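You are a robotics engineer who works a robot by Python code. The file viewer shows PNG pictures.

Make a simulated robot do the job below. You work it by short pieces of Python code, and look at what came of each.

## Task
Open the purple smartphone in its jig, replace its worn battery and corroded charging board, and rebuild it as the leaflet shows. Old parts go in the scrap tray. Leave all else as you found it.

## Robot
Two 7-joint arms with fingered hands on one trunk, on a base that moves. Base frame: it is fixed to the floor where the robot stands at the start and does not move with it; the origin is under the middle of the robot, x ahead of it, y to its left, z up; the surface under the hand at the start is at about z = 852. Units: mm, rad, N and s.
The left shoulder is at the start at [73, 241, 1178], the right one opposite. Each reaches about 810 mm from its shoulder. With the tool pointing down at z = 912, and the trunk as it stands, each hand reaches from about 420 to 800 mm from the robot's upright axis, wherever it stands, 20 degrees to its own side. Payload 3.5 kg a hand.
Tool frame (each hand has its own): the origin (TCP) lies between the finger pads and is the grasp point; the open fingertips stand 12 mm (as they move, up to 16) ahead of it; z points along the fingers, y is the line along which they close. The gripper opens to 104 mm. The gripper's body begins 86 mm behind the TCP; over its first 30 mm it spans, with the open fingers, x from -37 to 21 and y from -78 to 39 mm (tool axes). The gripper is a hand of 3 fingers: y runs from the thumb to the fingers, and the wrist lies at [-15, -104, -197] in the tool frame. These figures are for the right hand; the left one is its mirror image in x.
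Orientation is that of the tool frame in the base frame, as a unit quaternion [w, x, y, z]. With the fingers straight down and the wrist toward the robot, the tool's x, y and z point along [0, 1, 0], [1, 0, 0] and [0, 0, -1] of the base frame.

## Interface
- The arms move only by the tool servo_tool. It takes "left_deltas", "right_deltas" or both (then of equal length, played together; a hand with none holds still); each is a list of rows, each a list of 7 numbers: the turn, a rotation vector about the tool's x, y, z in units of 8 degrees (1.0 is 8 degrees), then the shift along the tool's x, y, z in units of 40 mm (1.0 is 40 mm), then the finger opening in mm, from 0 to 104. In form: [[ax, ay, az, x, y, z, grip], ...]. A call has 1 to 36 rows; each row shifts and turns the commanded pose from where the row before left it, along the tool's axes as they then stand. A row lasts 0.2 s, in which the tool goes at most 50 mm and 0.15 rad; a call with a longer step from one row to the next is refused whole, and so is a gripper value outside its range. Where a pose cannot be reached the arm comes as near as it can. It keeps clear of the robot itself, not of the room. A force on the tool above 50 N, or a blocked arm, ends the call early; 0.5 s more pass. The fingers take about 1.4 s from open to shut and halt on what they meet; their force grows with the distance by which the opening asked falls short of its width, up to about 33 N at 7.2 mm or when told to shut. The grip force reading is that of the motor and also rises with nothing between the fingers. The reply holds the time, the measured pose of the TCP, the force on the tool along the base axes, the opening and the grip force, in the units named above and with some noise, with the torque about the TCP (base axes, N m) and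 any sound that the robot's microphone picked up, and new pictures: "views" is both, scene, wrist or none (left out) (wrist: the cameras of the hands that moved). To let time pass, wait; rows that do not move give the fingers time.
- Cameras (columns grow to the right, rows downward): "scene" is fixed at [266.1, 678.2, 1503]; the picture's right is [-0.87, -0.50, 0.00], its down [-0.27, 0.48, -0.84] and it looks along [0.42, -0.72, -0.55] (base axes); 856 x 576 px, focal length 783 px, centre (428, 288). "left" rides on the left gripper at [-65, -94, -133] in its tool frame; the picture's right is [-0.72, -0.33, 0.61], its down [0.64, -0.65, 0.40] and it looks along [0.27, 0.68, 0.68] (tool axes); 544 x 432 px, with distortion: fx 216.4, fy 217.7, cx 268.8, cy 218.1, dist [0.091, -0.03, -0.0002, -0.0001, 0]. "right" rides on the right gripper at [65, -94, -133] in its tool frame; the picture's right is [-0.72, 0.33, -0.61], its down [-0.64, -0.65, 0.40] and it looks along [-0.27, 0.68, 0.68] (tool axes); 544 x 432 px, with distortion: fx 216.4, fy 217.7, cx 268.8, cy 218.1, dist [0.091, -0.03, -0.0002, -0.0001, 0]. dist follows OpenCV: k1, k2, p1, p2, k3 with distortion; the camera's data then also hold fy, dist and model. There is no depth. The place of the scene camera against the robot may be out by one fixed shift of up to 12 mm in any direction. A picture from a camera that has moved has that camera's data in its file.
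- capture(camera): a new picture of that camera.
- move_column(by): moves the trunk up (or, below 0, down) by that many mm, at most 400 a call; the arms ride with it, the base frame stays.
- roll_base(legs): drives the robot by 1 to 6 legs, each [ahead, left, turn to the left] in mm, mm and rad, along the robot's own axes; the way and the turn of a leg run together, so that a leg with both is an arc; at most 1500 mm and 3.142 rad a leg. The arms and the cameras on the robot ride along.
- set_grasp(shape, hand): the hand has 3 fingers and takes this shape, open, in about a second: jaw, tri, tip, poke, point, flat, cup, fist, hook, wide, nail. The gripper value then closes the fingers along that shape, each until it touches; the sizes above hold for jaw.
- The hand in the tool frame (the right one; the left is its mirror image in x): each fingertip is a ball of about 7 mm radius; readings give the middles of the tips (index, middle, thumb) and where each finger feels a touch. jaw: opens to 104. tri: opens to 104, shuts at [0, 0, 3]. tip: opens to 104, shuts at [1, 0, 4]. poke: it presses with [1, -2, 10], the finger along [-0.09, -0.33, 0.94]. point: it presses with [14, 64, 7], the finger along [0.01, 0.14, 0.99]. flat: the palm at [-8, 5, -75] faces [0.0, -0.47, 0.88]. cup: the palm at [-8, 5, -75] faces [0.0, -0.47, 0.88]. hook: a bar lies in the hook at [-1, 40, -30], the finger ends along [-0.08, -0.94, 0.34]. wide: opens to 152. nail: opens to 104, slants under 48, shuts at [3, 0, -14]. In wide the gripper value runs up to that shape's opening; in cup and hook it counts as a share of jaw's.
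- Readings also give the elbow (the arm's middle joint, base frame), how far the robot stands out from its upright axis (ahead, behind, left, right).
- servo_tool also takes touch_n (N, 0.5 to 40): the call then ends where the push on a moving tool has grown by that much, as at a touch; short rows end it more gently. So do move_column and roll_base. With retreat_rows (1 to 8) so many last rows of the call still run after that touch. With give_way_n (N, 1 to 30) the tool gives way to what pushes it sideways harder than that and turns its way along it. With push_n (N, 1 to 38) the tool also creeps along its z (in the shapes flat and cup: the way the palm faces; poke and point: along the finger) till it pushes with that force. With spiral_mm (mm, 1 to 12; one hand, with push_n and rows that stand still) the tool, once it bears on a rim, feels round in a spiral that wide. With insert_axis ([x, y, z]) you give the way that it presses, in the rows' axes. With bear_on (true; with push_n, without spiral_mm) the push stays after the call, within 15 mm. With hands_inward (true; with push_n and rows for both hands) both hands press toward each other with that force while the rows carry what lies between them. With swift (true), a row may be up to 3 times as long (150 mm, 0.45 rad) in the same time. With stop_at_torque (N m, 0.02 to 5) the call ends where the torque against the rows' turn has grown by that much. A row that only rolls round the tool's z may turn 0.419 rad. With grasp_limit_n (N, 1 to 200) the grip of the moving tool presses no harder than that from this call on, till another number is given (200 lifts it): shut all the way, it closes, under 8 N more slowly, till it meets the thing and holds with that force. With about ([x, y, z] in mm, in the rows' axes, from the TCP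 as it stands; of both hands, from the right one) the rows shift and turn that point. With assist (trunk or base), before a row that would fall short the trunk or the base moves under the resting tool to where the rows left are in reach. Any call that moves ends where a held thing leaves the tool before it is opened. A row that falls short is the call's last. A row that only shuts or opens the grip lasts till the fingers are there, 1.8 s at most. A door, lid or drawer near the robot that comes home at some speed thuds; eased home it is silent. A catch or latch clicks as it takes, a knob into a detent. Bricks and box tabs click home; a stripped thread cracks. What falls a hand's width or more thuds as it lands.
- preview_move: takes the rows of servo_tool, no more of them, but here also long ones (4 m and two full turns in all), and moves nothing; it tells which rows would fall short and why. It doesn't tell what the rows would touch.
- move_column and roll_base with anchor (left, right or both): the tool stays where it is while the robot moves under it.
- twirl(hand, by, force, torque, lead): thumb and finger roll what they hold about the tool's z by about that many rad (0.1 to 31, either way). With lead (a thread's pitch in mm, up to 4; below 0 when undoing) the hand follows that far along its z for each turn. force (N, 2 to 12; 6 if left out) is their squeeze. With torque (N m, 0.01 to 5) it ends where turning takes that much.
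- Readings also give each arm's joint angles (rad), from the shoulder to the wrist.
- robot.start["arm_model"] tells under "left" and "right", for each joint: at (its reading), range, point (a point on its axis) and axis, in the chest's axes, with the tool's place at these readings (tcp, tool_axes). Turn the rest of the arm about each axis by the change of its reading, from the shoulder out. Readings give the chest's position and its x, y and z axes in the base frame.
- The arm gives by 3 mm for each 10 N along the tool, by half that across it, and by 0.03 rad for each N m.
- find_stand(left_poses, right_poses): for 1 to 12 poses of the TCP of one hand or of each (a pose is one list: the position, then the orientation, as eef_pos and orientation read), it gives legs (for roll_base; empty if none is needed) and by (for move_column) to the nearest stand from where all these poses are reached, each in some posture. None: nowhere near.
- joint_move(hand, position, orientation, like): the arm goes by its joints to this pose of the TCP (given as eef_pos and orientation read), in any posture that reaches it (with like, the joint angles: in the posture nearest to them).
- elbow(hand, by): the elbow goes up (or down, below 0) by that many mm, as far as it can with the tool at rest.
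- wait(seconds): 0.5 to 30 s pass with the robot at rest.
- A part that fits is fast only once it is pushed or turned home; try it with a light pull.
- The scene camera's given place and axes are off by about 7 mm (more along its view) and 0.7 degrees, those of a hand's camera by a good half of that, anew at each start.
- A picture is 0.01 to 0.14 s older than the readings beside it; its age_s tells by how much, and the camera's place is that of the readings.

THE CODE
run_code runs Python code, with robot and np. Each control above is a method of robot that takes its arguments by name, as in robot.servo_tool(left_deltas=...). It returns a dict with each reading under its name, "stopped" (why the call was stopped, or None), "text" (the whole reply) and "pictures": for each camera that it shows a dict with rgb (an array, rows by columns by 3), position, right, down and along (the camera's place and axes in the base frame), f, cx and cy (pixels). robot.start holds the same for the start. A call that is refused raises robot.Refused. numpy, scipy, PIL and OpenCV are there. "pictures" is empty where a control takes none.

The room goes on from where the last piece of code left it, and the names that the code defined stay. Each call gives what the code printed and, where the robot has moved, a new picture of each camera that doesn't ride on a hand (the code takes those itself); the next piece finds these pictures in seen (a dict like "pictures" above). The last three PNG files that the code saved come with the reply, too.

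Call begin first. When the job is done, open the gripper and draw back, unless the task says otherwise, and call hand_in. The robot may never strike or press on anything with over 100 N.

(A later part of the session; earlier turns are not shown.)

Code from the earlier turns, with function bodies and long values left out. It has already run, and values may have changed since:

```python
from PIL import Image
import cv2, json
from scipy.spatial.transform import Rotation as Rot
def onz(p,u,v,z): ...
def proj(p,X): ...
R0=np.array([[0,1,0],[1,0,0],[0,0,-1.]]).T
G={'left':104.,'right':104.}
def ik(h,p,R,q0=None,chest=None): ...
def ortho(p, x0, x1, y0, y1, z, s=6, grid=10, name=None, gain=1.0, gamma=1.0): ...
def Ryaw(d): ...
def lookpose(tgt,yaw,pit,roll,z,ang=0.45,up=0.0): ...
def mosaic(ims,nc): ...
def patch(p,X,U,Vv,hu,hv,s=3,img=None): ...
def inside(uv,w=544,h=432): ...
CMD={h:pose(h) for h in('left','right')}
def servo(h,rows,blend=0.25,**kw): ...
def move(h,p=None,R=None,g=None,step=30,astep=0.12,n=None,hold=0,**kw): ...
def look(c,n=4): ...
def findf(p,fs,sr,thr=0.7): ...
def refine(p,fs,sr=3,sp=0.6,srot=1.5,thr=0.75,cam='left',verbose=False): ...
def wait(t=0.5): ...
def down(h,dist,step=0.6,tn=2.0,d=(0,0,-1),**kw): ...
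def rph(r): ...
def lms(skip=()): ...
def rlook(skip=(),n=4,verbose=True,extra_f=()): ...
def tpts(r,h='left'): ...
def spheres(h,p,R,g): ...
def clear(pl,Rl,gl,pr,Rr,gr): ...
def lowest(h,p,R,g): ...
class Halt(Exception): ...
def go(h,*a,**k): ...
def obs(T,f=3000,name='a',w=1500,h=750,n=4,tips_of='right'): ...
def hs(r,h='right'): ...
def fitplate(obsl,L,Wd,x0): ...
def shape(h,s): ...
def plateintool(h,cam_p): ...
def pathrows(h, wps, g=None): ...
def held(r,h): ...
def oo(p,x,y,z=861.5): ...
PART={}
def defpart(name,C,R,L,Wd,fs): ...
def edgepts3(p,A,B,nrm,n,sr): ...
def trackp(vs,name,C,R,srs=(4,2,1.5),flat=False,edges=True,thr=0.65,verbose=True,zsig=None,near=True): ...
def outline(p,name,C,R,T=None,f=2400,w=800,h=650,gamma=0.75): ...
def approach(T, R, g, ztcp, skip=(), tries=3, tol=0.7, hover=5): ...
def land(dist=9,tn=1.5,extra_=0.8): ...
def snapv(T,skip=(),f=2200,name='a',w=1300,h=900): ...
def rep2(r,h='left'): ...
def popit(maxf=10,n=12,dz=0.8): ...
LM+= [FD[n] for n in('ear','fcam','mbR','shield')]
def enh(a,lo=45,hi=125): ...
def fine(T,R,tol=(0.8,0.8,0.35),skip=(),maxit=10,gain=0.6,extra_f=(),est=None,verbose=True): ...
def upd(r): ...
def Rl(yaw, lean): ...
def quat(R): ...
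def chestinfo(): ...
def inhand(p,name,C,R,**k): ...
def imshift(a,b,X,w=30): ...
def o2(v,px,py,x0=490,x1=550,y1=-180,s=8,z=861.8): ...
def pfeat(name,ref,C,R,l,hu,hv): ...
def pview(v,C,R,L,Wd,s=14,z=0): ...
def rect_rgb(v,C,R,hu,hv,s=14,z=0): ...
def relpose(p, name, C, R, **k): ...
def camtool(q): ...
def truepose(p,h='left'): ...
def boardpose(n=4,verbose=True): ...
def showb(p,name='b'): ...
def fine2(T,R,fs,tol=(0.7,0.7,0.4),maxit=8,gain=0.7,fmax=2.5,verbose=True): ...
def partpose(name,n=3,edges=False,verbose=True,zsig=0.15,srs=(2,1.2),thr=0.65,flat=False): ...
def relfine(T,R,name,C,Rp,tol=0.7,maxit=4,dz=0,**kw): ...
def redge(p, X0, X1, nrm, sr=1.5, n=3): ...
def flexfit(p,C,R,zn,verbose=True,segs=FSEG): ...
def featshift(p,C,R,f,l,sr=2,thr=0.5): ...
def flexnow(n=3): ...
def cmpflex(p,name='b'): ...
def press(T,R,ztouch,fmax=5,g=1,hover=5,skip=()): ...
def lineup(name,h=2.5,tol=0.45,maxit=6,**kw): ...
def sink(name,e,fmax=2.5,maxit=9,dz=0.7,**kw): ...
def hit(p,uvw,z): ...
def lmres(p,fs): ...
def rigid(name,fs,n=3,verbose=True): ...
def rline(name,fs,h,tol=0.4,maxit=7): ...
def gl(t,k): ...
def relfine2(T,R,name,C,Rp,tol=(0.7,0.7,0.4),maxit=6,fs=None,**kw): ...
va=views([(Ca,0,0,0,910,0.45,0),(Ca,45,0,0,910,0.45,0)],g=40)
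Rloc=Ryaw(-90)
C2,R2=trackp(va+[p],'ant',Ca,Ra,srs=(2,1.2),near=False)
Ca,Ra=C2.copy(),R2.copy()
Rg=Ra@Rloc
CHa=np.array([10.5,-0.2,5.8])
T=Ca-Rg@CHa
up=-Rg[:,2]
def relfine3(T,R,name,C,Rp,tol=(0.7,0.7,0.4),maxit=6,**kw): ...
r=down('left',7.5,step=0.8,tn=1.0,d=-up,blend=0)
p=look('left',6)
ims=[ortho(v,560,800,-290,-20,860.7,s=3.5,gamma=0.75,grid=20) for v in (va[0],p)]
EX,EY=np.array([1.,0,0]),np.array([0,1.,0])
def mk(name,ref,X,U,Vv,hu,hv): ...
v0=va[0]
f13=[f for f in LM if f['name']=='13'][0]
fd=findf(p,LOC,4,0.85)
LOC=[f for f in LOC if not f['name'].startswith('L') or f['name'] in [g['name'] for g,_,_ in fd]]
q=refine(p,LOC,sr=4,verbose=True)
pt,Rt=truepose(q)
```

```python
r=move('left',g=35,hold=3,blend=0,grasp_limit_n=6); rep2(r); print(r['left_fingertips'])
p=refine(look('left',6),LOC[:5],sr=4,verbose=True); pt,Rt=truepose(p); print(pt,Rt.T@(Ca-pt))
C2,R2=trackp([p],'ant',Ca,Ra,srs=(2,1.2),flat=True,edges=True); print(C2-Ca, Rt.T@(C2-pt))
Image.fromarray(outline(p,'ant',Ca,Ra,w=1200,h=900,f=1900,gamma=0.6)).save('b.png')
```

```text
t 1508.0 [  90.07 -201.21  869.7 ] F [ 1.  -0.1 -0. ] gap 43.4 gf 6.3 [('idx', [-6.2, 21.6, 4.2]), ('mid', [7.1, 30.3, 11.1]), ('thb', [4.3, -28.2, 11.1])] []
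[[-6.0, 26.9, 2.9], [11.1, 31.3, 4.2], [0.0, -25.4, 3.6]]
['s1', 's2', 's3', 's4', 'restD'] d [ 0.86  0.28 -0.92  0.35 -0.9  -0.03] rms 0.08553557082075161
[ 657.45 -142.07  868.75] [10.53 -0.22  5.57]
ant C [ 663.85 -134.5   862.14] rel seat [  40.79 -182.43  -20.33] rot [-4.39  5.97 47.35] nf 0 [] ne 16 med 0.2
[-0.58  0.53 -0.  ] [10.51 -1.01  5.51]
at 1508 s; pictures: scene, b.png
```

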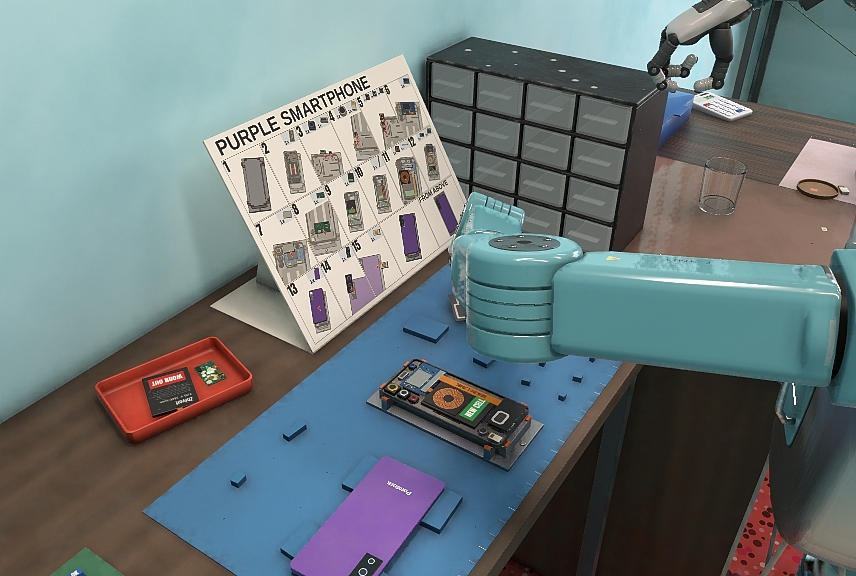

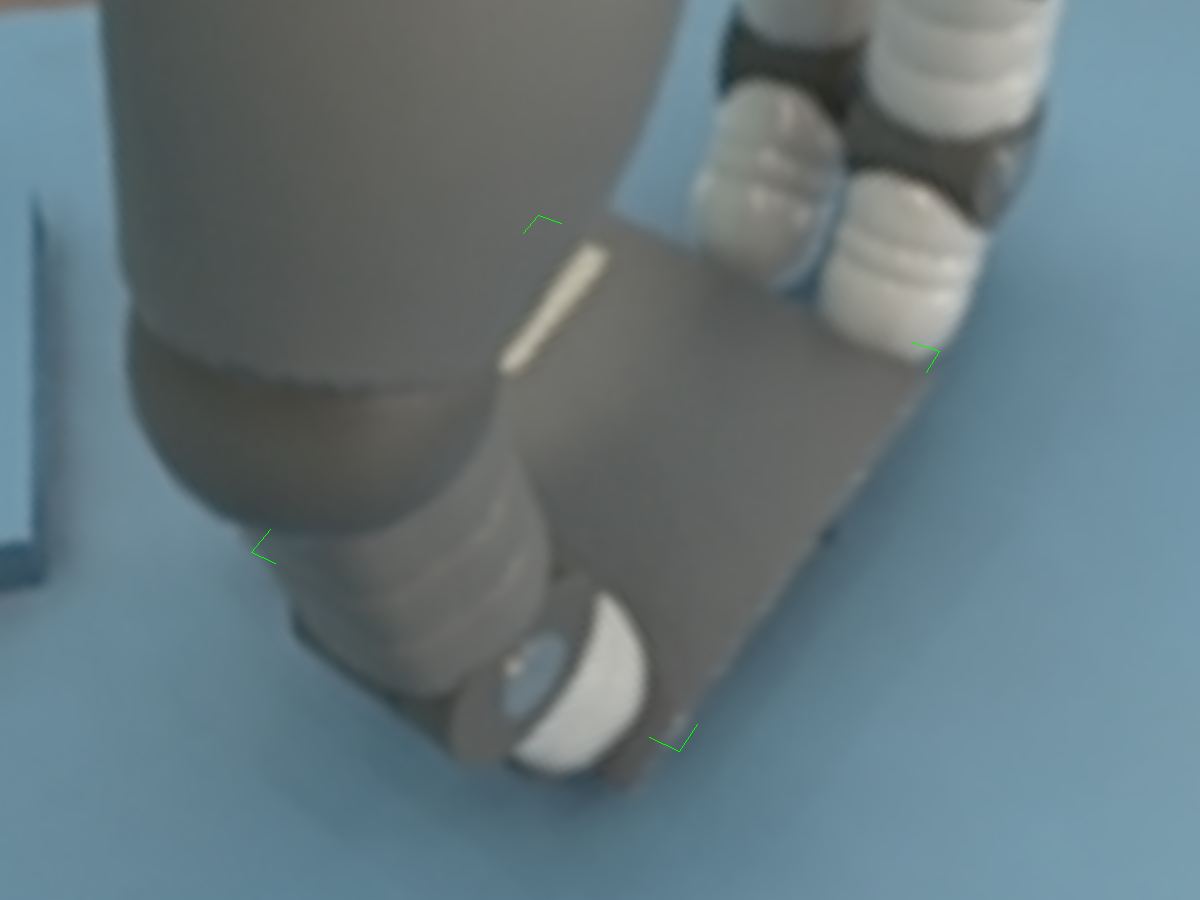

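```python
r=move('left',g=62,hold=3,blend=0); rep2(r)
r=move('left',CMD['left'][0]+up*12,step=2,hold=1,blend=0); rep2(r)
go('left',[660,-125,925],Ryaw(-30),step=15,hold=1)
shape('left','nail')
def views2(specs,g=None,n=5,fs=None):
    out=[]
    for tgt,yaw,pit,roll,z in specs:
        p,R=lookpose(tgt,yaw,pit,roll,z,0.45)
        if ik('left',p,R)[1]>2: print('unreach',p); continue
        go('left',p+[0,0,10],R,g=g,step=25); go('left',p,R,step=10,hold=2)
        out.append(refine(look('left',n),lms()+LOC[:5] if fs is None else fs,sr=3))
    return out
va2=views2([(Ca,-35,0,0,905),(Ca,0,0,0,905),(Ca,50,0,0,905)],g=49)
C2,R2=trackp(va2,'ant',Ca,Ra,srs=(6,3,2,1.2),near=False)
for a,b in[(1,1),(1,-1),(-1,-1),(-1,1)]: print(a,b,C2+R2@[a*47.4/2,b*50.7/2,0])
Image.fromarray(mosaic([outline(v,'ant',C2,R2,w=640,h=640,f=1500) for v in va2],3)).save('b.png')
```

```text
t 1509.6 [  89.66 -201.03  869.9 ] F [ 0.5 -0.  -0.1] gap 60.9 gf 0.0 [] []
t 1511.1 [  91.67 -198.    879.8 ] F [ 0.3 -0.1 -0.3] gap 60.9 gf 0.0 [] []
ant C [ 664.06 -133.2   861.75] rel seat [  40.92 -181.12  -20.72] rot [-7.47  0.79 45.66] nf 6 [0.99 0.99 0.99 0.99 0.99 0.99] ne 88 med 0.23
1 1 [664.84 -98.7  858.13]
1 -1 [ 698.52 -136.02  864.72]
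-1 -1 [ 663.28 -167.71  865.37]
-1 1 [ 629.6  -130.39  858.78]
at 1522 s; pictures: scene, b.png
```

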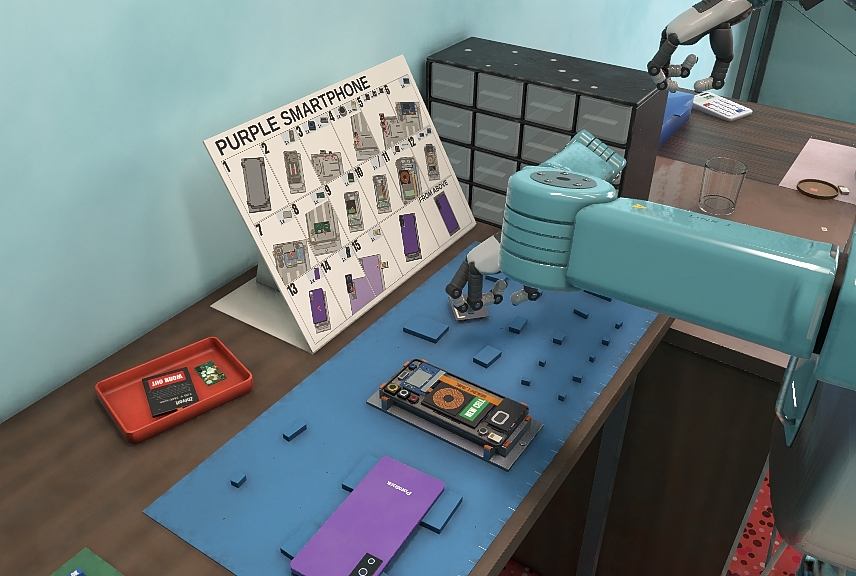

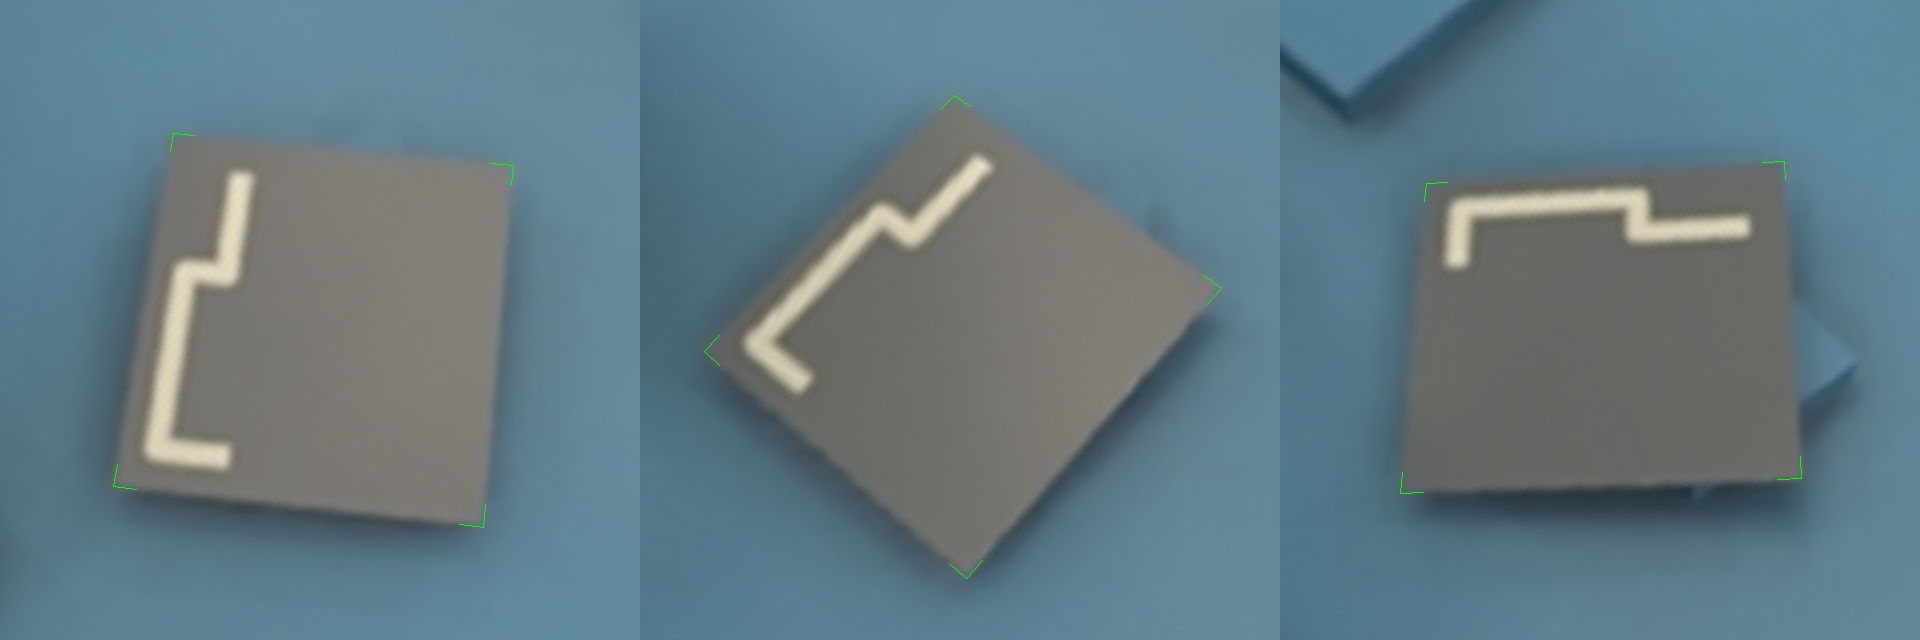

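```python
Ca,Ra=C2.copy(),R2.copy(); LOC=LOC[:5]; Rg=Ra@R0
CHa=np.array([5.5,-0.3,-9.3]); T=Ca-Rg@CHa; up=-Rg[:,2]; print(T,ik('left',T,Rg))
go('left',T+up*35,Rg,g=49,step=15,hold=1); r=go('left',T+up*7,step=6,hold=2); print(r['left_finger_gap'],r['left_fingertips'])
def relfine3(T,R,name,C,Rp,tol=(0.7,0.7,0.4),maxit=6,**kw):
    for k in range(maxit+1):
        p=refine(look('left',3),lms()+LOC,sr=3); C2,R2=trackp([p],name,C,Rp,flat=True,verbose=False,**kw)
        pt,Rt=truepose(p); e=T-pt; el=R.T@e; print('  e',el,'shift',(C2-C)[:2],'lm' if 'd' in p else '--',np.degrees(Rot.from_matrix(R.T@Rt).as_rotvec()).round(1))
        if np.all(np.abs(el)<tol) or k==maxit: return p
        r=go('left',CMD['left'][0]+e*.7,hold=2,blend=0)
        if np.linalg.norm(r['left_mean force'])>1.5 or tpts(r): rep2(r); return p
p=relfine3(T+up*7,Rg,'ant',Ca,Ra,tol=(1,0.5,1),srs=(2.5,1.5),edges=False)
lmres(p,lms()+LOC)
Image.fromarray(outline(p,'ant',Ca,Ra,w=1200,h=900,f=1900)).save('b.png')
```

```text
[ 668.65 -138.03  853.24] (array([ 1.57, -0.14, -1.87,  1.08,  0.94, -1.46,  2.15]), 0.005593287394339338)
49.3 [[-1.0, 30.8, -12.6], [8.5, -4.4, -47.0], [0.1, -32.2, -14.0]]
  e [-0.67 -0.29 -1.7 ] shift [-0.05  0.16] lm [-0.1  0.1  0.1]
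  e [-0.38 -0.19 -0.52] shift [ 0.04 -0.08] lm [-0.   0.1  0.1]
  13 [251.19 -22.49 922.52] [-0.14  0.02] 0.96
  14 [251.38 -87.75 922.46] [ 0.   -0.05] 0.97
  p13 [232.11 -42.91 889.32] [0.11 0.1 ] 0.94
  p14 [ 234.83 -111.14  893.77] [0.07 0.07] 0.98
  p7 [269.88 -47.43 954.63] [-0.   -0.06] 0.97
  s2 [  17.17 -154.54  852.5 ] [0.71 0.27] 0.98
  restD [  20.82 -199.57  860.7 ] [-0.32 -0.2 ] 0.77
at 1526 s; pictures: scene, b.png
```

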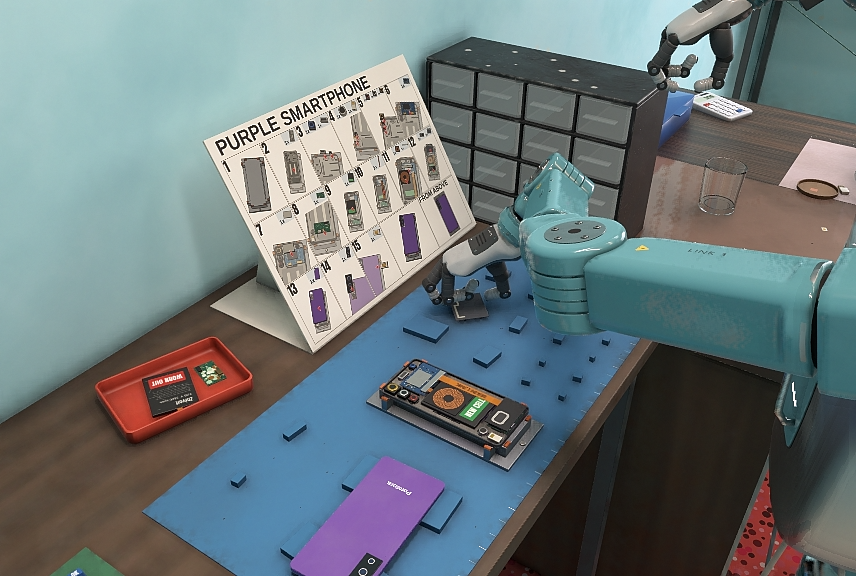

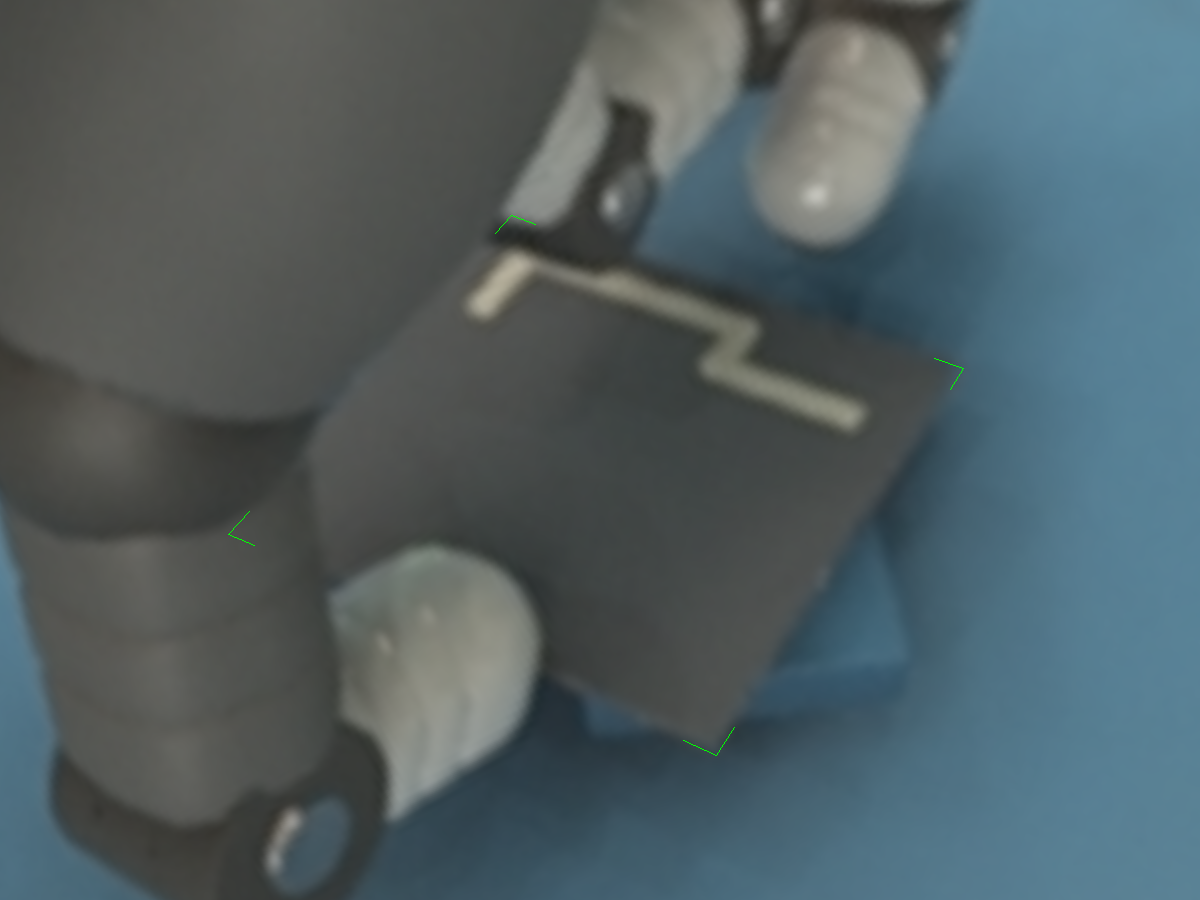

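```python
r=down('left',6,step=0.8,tn=1.0,d=-up,blend=0); rep2(r)
p=relfine3(T,Rg,'ant',Ca,Ra,tol=(1.3,0.7,0.35),maxit=8,srs=(2.5,1.5),edges=False)
p_before=p
r=move('left',g=28,hold=3,blend=0,grasp_limit_n=6); rep2(r); print(r['left_fingertips'])
p=refine(look('left',6),lms()+LOC,sr=3); pt,Rt=truepose(p); print(pt,Rt.T@(Ca-pt))
C2,R2=trackp([p],'ant',Ca,Ra,srs=(3,1.2),flat=True,edges=True); print(Ra.T@(C2-Ca), Rt.T@(C2-pt))
Image.fromarray(outline(p,'ant',Ca,Ra,w=1200,h=900,f=1900,gamma=0.6)).save('b.png')
```

```text
t 1527.4 [ 102.6  -198.09  855.8 ] F [ 0.5 -0.4 -0.1] gap 49.3 gf 0.2 [] []
  e [1.42 0.78 1.91] shift [0.12 0.28] lm [ 0.   0.1 -0. ]
  e [ 0.28  0.69 -0.15] shift [0.1  0.23] lm [-0.   0.1 -0. ]
t 1529.2 [ 101.53 -197.16  852.6 ] F [0.  0.4 0.9] gap 40.8 gf 4.9 [('idx', [2.1, 24.4, -8.4]), ('thb', [-2.9, -23.9, -9.3])] []
[[-1.8, 28.2, -14.2], [9.0, -3.5, -54.0], [-0.5, -26.7, -15.0]]
[ 668.34 -138.5   853.72] [ 5.71  0.25 -8.84]
ant C [ 663.93 -133.43  861.75] rel seat [  40.81 -181.35  -20.72] rot [-7.47  0.79 45.86] nf 1 [0.96] ne 23 med 0.28
[-0.24 -0.08 -0.01] [ 5.63  0.01 -8.82]
at 1529 s; pictures: scene, b.png
```

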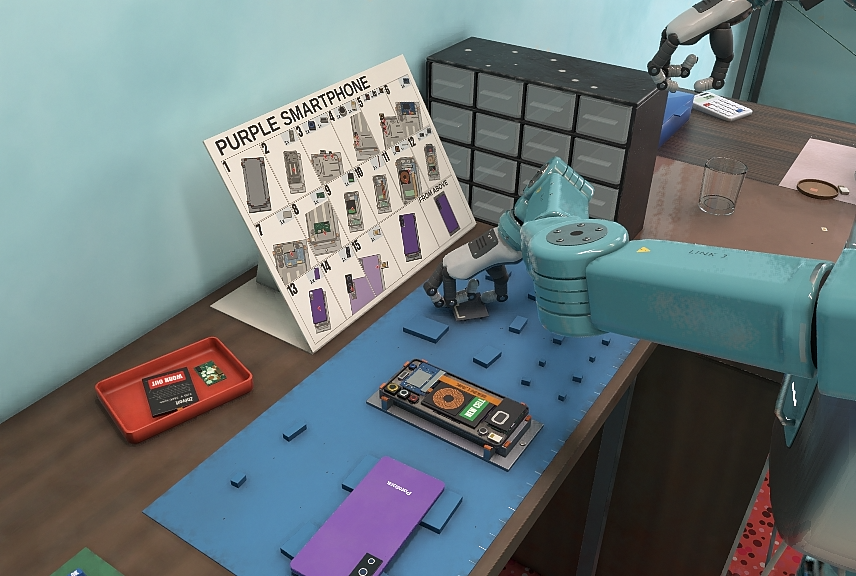

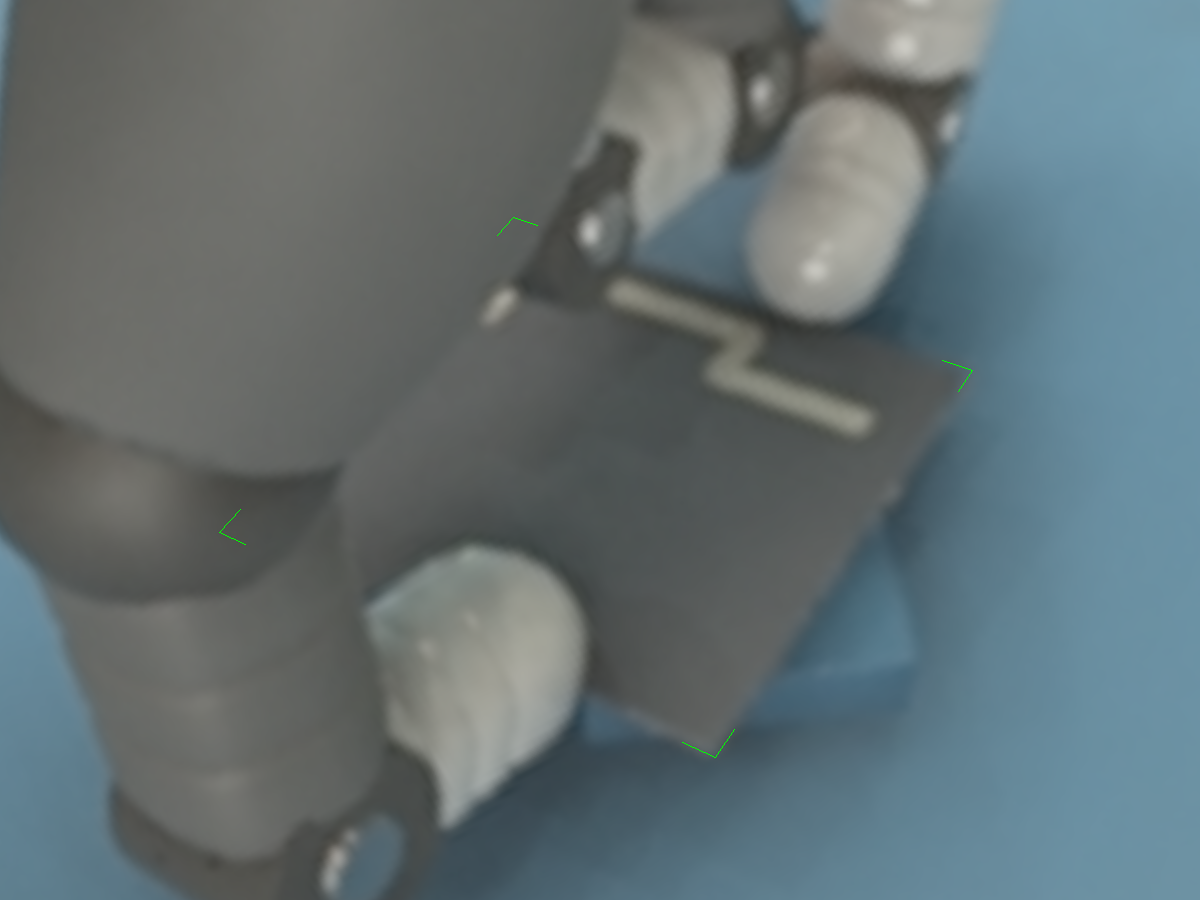

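```python
CH,RH=Rt.T@(C2-pt),Rt.T@R2; pa=p; Xa=C2+R2@[14,-12,0]
r=move('left',CMD['left'][0]+up*5,step=1.2,hold=2,blend=0); rep2(r)
for k in range(3):
    p=refine(look('left',3),lms()+LOC,sr=3); pt,Rt=truepose(p); print(pt,imshift(pa,p,Xa))
    C3,R3=trackp([p],'ant',pt+Rt@CH,Rt@RH,srs=(3,1.2),zsig=0.3,verbose=False); print('   ',Rt.T@(C3-pt),Rot.from_matrix(R0@Rt.T@R3).as_euler('xyz',degrees=True))
    if k<2: r=wait(2); rep2(r)
Image.fromarray(outline(p,'ant',pt+Rt@CH,Rt@RH,w=1200,h=900,f=1900,gamma=0.6)).save('b.png')
```

```text
t 1530.7 [ 102.63 -195.48  858.3 ] F [0.3 0.1 0.1] gap 39.1 gf 6.0 [('idx', [1.0, 21.6, -9.6]), ('thb', [-3.4, -25.5, -9.8])] []
[ 668.24 -137.3   858.01] [-0.27  0.13  0.94]
    [ 5.   -1.16 -8.71] [-5.71 -0.17  1.27]
t 1532.7 [ 102.62 -195.38  858.2 ] F [ 0.1  0.1 -0.2] gap 39.1 gf 6.1 [('idx', [-0.2, 22.7, -9.0]), ('thb', [-3.3, -25.1, -9.2])] []
[ 668.24 -137.22  857.89] [-0.28  0.13  0.94]
    [ 4.95 -1.18 -8.69] [-5.65 -0.33  1.47]
t 1534.7 [ 102.62 -195.38  858.2 ] F [-0.1 -0.2 -0.1] gap 39.1 gf 6.4 [('idx', [0.8, 21.8, -9.2]), ('thb', [-3.0, -25.1, -8.4])] []
[ 668.24 -137.21  857.87] [-0.29  0.13  0.94]
    [ 4.92 -1.22 -8.65] [-5.78 -0.58  1.45]
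at 1535 s; pictures: scene, b.png
```

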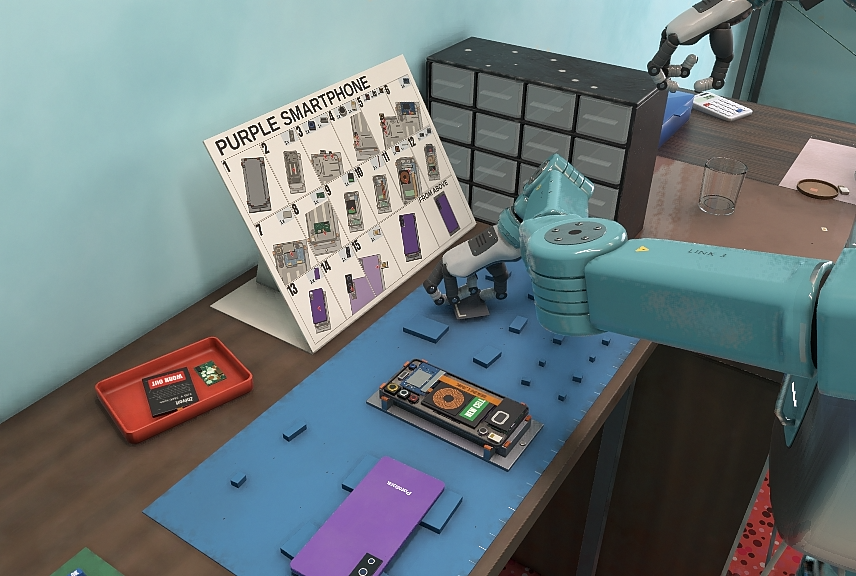

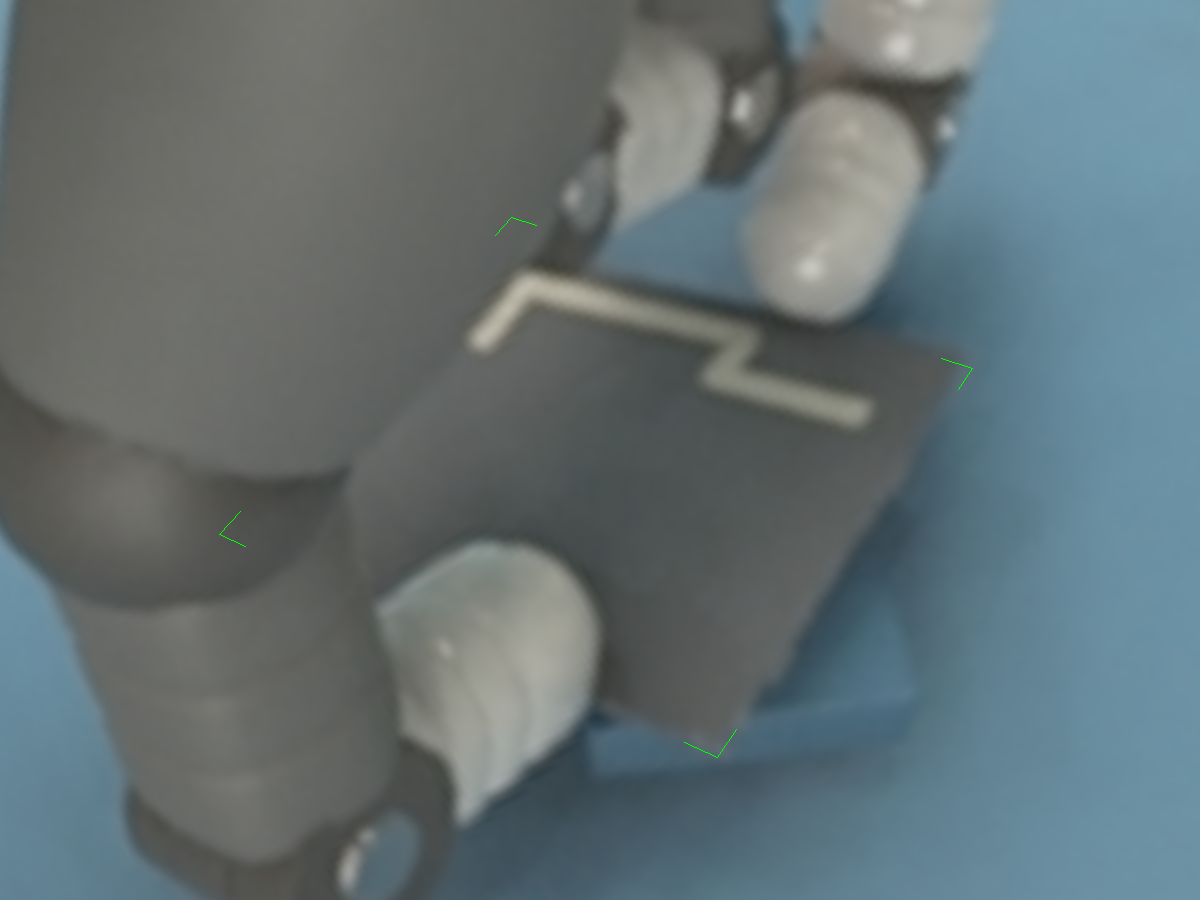

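```python
CH,RH=Rt.T@(C3-pt),Rt.T@R3; Sa=PART['ant']; pa=p
r=move('left',CMD['left'][0]+[0,0,12],step=2.5,hold=2,blend=0); rep2(r)
p=look('left',3); print(imshift(pa,p,Xa+up*4))
Rs=Sa['R']@RH.T; print(np.degrees(Rot.from_matrix(Rs@R0.T).as_rotvec()), ik('left',Sa['C']-Rs@CH,Rs))
r=servo('left',pathrows('left',[([672,-120,873],Rs,16)])+[[0]*6+[G['left']]]*2); rep2(r)
p=refine(look('left',6),lms()+LOC,sr=3); pt,Rt=truepose(p); print(pt,imshift(pa,p,Xa+up*4))
C3,R3=trackp([p],'ant',pt+Rt@CH,Rt@RH,srs=(3,1.2),zsig=0.1); print('   ',Rt.T@(C3-pt),Rot.from_matrix(R0@Rt.T@R3).as_euler('xyz',degrees=True))
Image.fromarray(outline(p,'ant',C3,R3,w=1200,h=900,f=1900,gamma=0.6)).save('b.png')
```

```text
t 1536.2 [ 101.28 -196.27  870.  ] F [0.3 0.6 0.9] gap 39.2 gf 6.1 [('idx', [2.3, 22.0, -8.8]), ('thb', [-3.4, -24.7, -9.4])] []
[0.05 0.07 0.91]
[ 5.79  0.46 -5.11] (array([ 1.61,  0.64, -1.8 ,  1.85,  0.74, -1.19,  1.32]), 0.0072440206822436)
t 1539.9 [ 104.45 -178.63  874.2 ] F [-0.   0.  -0.2] gap 39.2 gf 5.6 [('idx', [2.0, 22.4, -8.7]), ('thb', [-2.6, -24.7, -8.8])] []
[ 672.01 -120.42  873.1 ] [-0.02  0.05  0.83]
ant C [ 671.28 -116.29  882.23] rel seat [  47.04 -163.78   -0.24] rot [0.2  0.44 0.2 ] nf 2 [0.98 0.97] ne 24 med 0.27
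    [ 4.98 -1.21 -8.64] [-5.83 -0.28  1.42]
at 1540 s; pictures: scene, b.png
```

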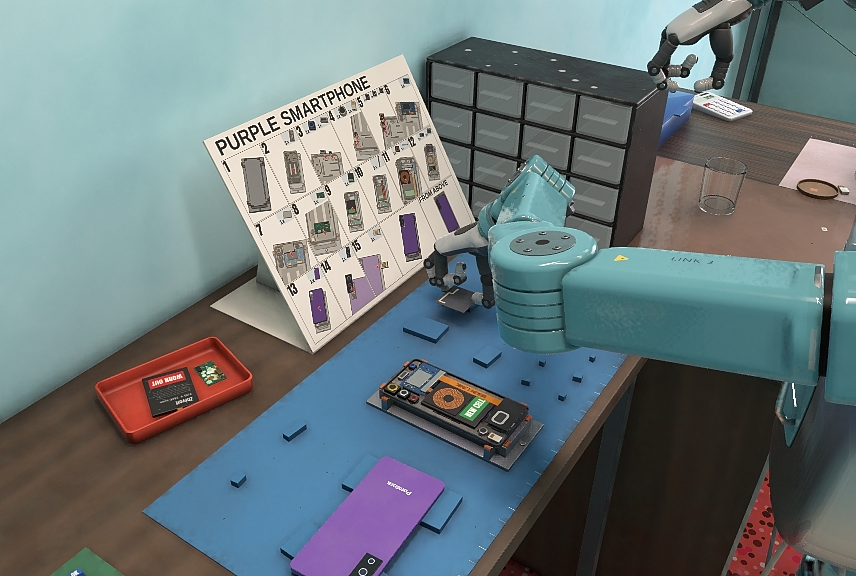

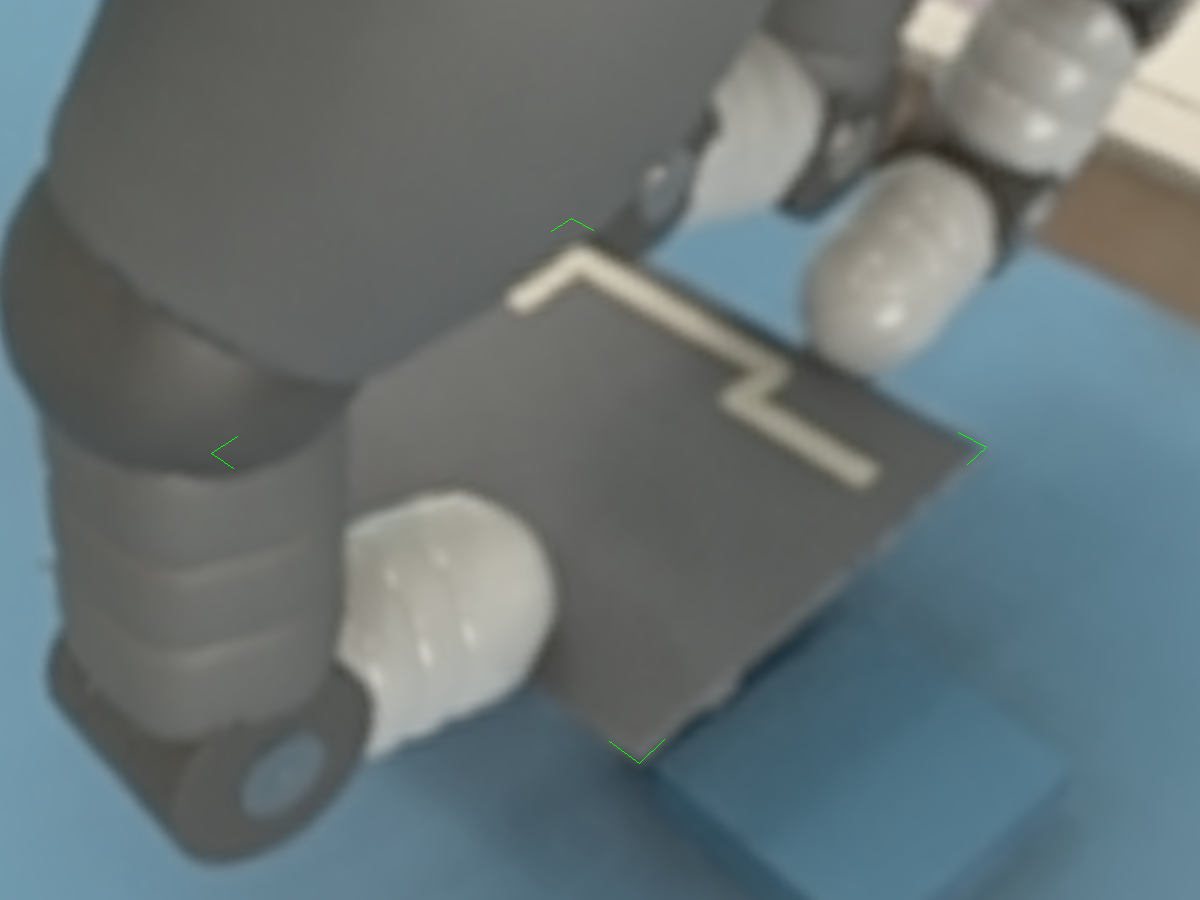

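```python
CH,RH=Rt.T@(C3-pt),Rt.T@R3; Rs=Sa['R']@RH.T; Ts=Sa['C']-Rs@CH; print(Ts)
LMall=list(LM); LM=[f for f in LMall if f['name'] not in('ear','fcam','mbR','shield')]
p0=CMD['left'][0]
rows=pathrows('left',[([p0[0],p0[1]+10,Ts[2]+13],Rs,5),(Ts+[0,0,13],Rs,22),(Ts+[0,0,8.5],Rs,3)])
r=servo('left',rows+[[0]*6+[G['left']]]*2); rep2(r)
p=rlook(); lmres(p,lms()); print(imshift(pa,p,Xa+up*4))
p,e,rot,C2,R2=lineup('ant',h=6,edges=False,tol=0.5,flat=True)
Image.fromarray(outline(p,'ant',C2,R2,w=1400,h=1000,f=1900)).save('b.png')
```

```text
[635.69  46.02 873.36]
t 1546.4 [ 57.22 -15.54 881.3 ] F [-0.1  0.3  0. ] gap 39.2 gf 5.4 [('idx', [2.4, 21.7, -9.2]), ('thb', [-3.2, -25.0, -8.9])] []
['clipRF', '13', '14', 'p13', 'p14', 'p7', 'ml1', 'ml2', 'coil'] d [ 0.82  1.05 -0.63  0.27 -0.49 -0.6 ] rms 0.18281568457148895
  clipRF [ 70.58 -41.17 875.74] [-0.66  0.29] 0.82
  13 [251.19 -22.49 922.52] [ 0.   -0.02] 0.99
  14 [251.38 -87.75 922.46] [ 0.07 -0.04] 0.99
  p13 [232.11 -42.91 889.32] [0.12 0.  ] 0.98
  p14 [ 234.83 -111.14  893.77] [0.12 0.01] 0.99
  p7 [269.88 -47.43 954.63] [ 0.03 -0.02] 0.99
  ml1 [  1.96 -21.83 880.74] [0.14 0.03] 0.92
  ml2 [-21.   -21.89 880.69] [0.05 0.07] 0.98
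  coil [  4.1    6.19 881.76] [ 0.06 -0.08] 0.75
[-0.04  0.12  0.76]
tcp [ 56.92 -14.59 881.03] rel seat [0.31 0.08 7.68] rot [ 0.1  0.4 -0.3] rigid [ 0.33 -0.06  7.68] lm
tcp [ 56.3  -13.81 880.15] rel seat [-0.32  0.86  6.79] rot [ 0.1  0.4 -0.3] rigid [-0.29  0.72  6.8 ] lm
tcp [ 56.87 -14.53 879.92] rel seat [0.25 0.14 6.56] rot [ 0.1  0.4 -0.3] rigid [0.27 0.01 6.57] lm
at 1548 s; pictures: scene, b.png
```

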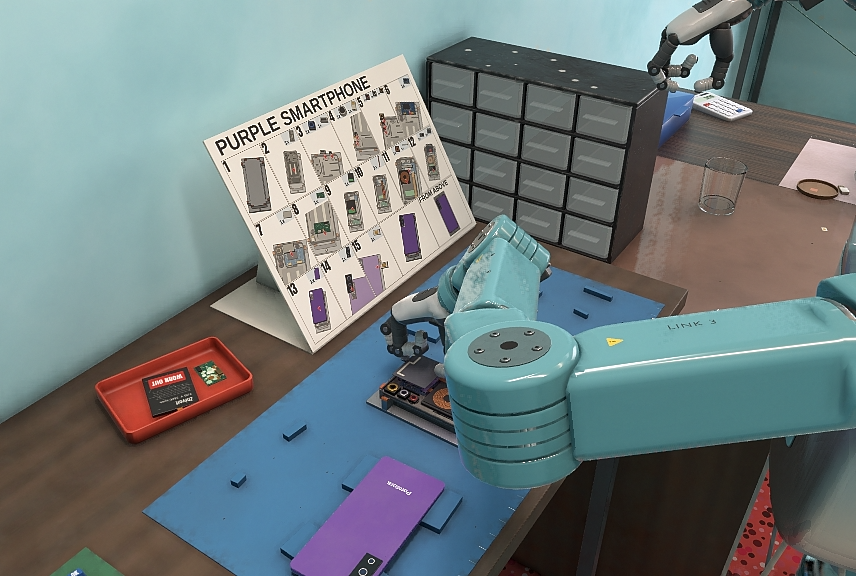

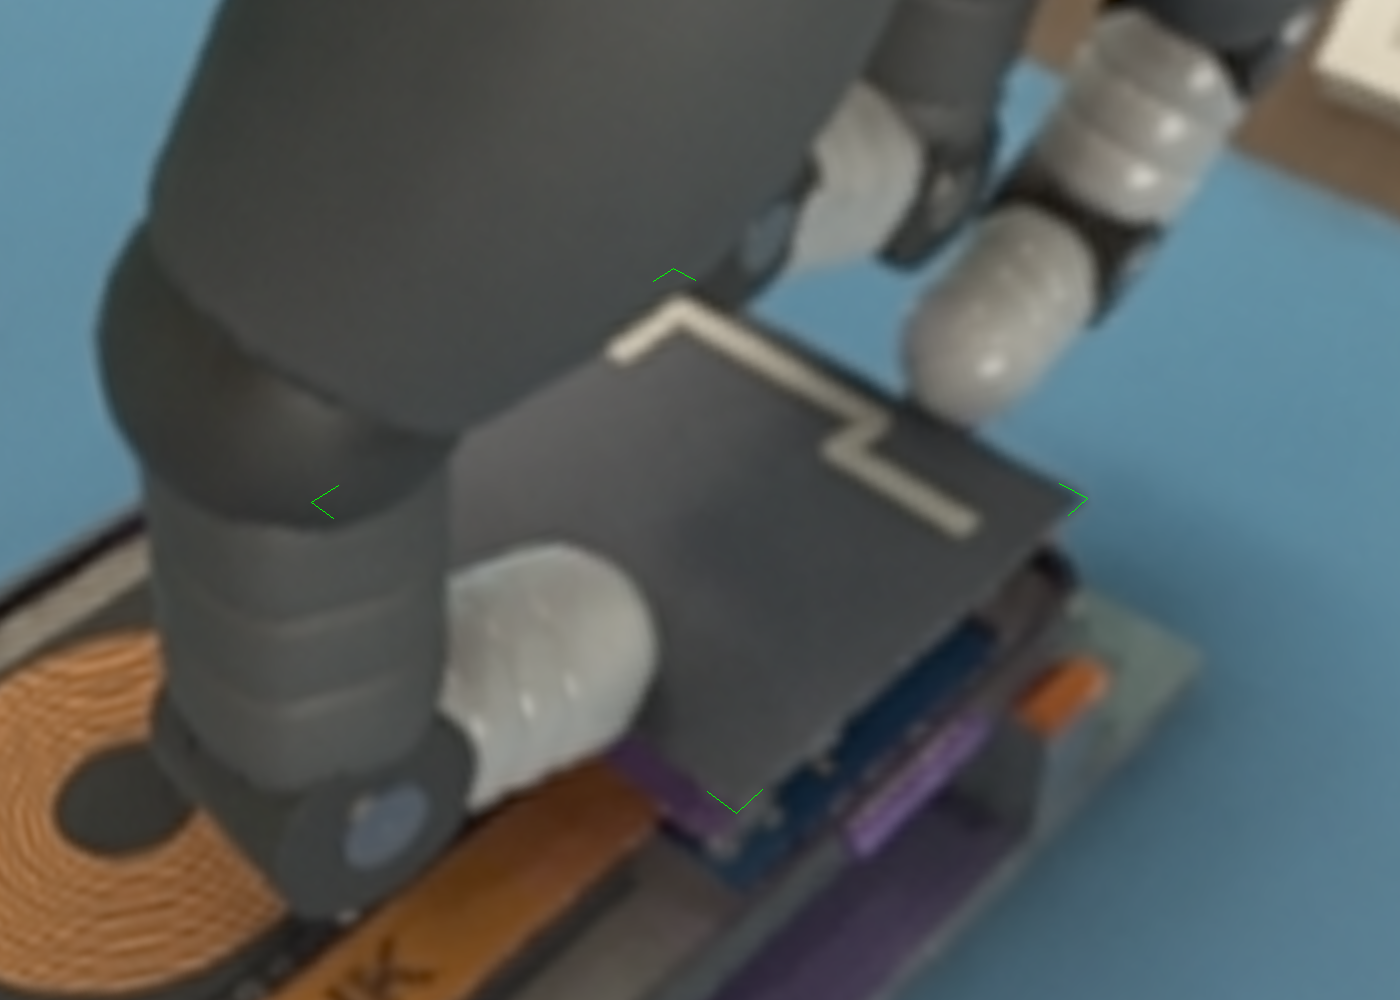

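```python
p,e,rot,C2,R2=sink('ant',e,fmax=1.5,maxit=12,dz=0.7,flat=True,edges=False)
Image.fromarray(outline(p,'ant',Sa['C'],Sa['R'],w=1400,h=1000,f=2200,gamma=0.6)).save('b.png')
```

```text
t 1548.5 [ 56.49 -15.09 878.8 ] F [-0.2  0.3  0.1] gap 39.2 gf 5.8 [('idx', [2.1, 22.0, -9.0]), ('thb', [-3.6, -25.1, -8.5])] []
tcp [ 56.81 -14.58 879.  ] rel seat [0.2  0.08 5.65] rot [ 0.2  0.4 -0.3] rigid [ 0.22 -0.05  5.66] lm
t 1549.2 [ 56.49 -15.09 878.4 ] F [ 0.1  0.  -0.3] gap 39.2 gf 5.7 [('idx', [2.1, 22.2, -8.8]), ('thb', [-3.1, -24.5, -9.3])] []
tcp [ 55.98 -15.22 878.94] rel seat [-0.64 -0.56  5.59] rot [ 0.1  0.4 -0.3] rigid [-0.61 -0.69  5.6 ] lm
t 1550.1 [ 57.22 -13.94 878.2 ] F [-0.  -0.1  0. ] gap 39.2 gf 5.1 [('idx', [1.8, 21.6, -8.8]), ('thb', [-2.7, -24.7, -8.7])] []
tcp [ 57.11 -14.9  877.93] rel seat [ 0.4  -0.2   4.55] rot [-0.1 -0.2 -0.3] rigid [ 0.43 -0.33  4.56] lm
t 1550.7 [ 57.11 -13.84 878.1 ] F [ 0.2  0.2 -0.1] gap 39.2 gf 5.9 [('idx', [2.2, 21.8, -9.0]), ('thb', [-3.5, -25.1, -8.9])] []
tcp [ 57.   -14.81 877.87] rel seat [ 0.28 -0.12  4.49] rot [-0.1 -0.2 -0.3] rigid [ 0.31 -0.25  4.5 ] lm
t 1551.4 [ 56.79 -15.07 877.3 ] F [-0.1 -0.5 -0.3] gap 39.2 gf 6.1 [('idx', [1.9, 22.1, -9.1]), ('thb', [-3.0, -25.5, -9.2])] []
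tcp [ 56.3  -15.1  876.27] rel seat [-0.43 -0.41  2.89] rot [-0.1 -0.3 -0.3] rigid [-0.41 -0.54  2.89] lm
t 1552.1 [ 56.59 -15.08 876.1 ] F [-0.3 -0.3 -0.2] gap 39.2 gf 5.8 [('idx', [1.1, 22.3, -8.8]), ('thb', [-3.4, -24.7, -9.3])] []
tcp [ 57.06 -14.66 875.19] rel seat [0.33 0.02 1.81] rot [-0.  -0.3 -0.4] rigid [ 0.36 -0.1   1.82] lm
t 1552.8 [ 56.31 -13.8  873.7 ] F [ 0.1 -0.  -0.4] gap 39.2 gf 5.8 [('idx', [1.1, 22.2, -9.2]), ('thb', [-3.3, -25.4, -9.4])] []
tcp [ 57.01 -14.72 874.21] rel seat [ 0.29 -0.04  0.84] rot [-0.  -0.3 -0.3] rigid [ 0.31 -0.16  0.85] lm
t 1553.5 [ 56.31 -13.8  873.8 ] F [-0.   0.1 -0.1] gap 39.2 gf 5.9 [('idx', [2.7, 21.6, -8.4]), ('thb', [-2.8, -25.0, -8.9])] []
tcp [ 57.03 -14.76 874.29] rel seat [ 0.3  -0.08  0.91] rot [-0.  -0.3 -0.3] rigid [ 0.33 -0.2   0.92] lm
   >> 1554.2 heard: snap
t 1554.2 [ 56.68 -13.37 872.5 ] F [-0.   0.5 -0.1] gap 39.1 gf 5.5 [('idx', [1.5, 21.7, -9.1]), ('thb', [-2.0, -23.7, -8.7])] ['heard: snap']
tcp [ 57.   -14.6  873.07] rel seat [ 0.32  0.15 -0.31] rot [-0.  -0.2 -0.4] rigid [ 0.31 -0.04 -0.3 ] lm
at 1554 s; pictures: scene, b.png
```

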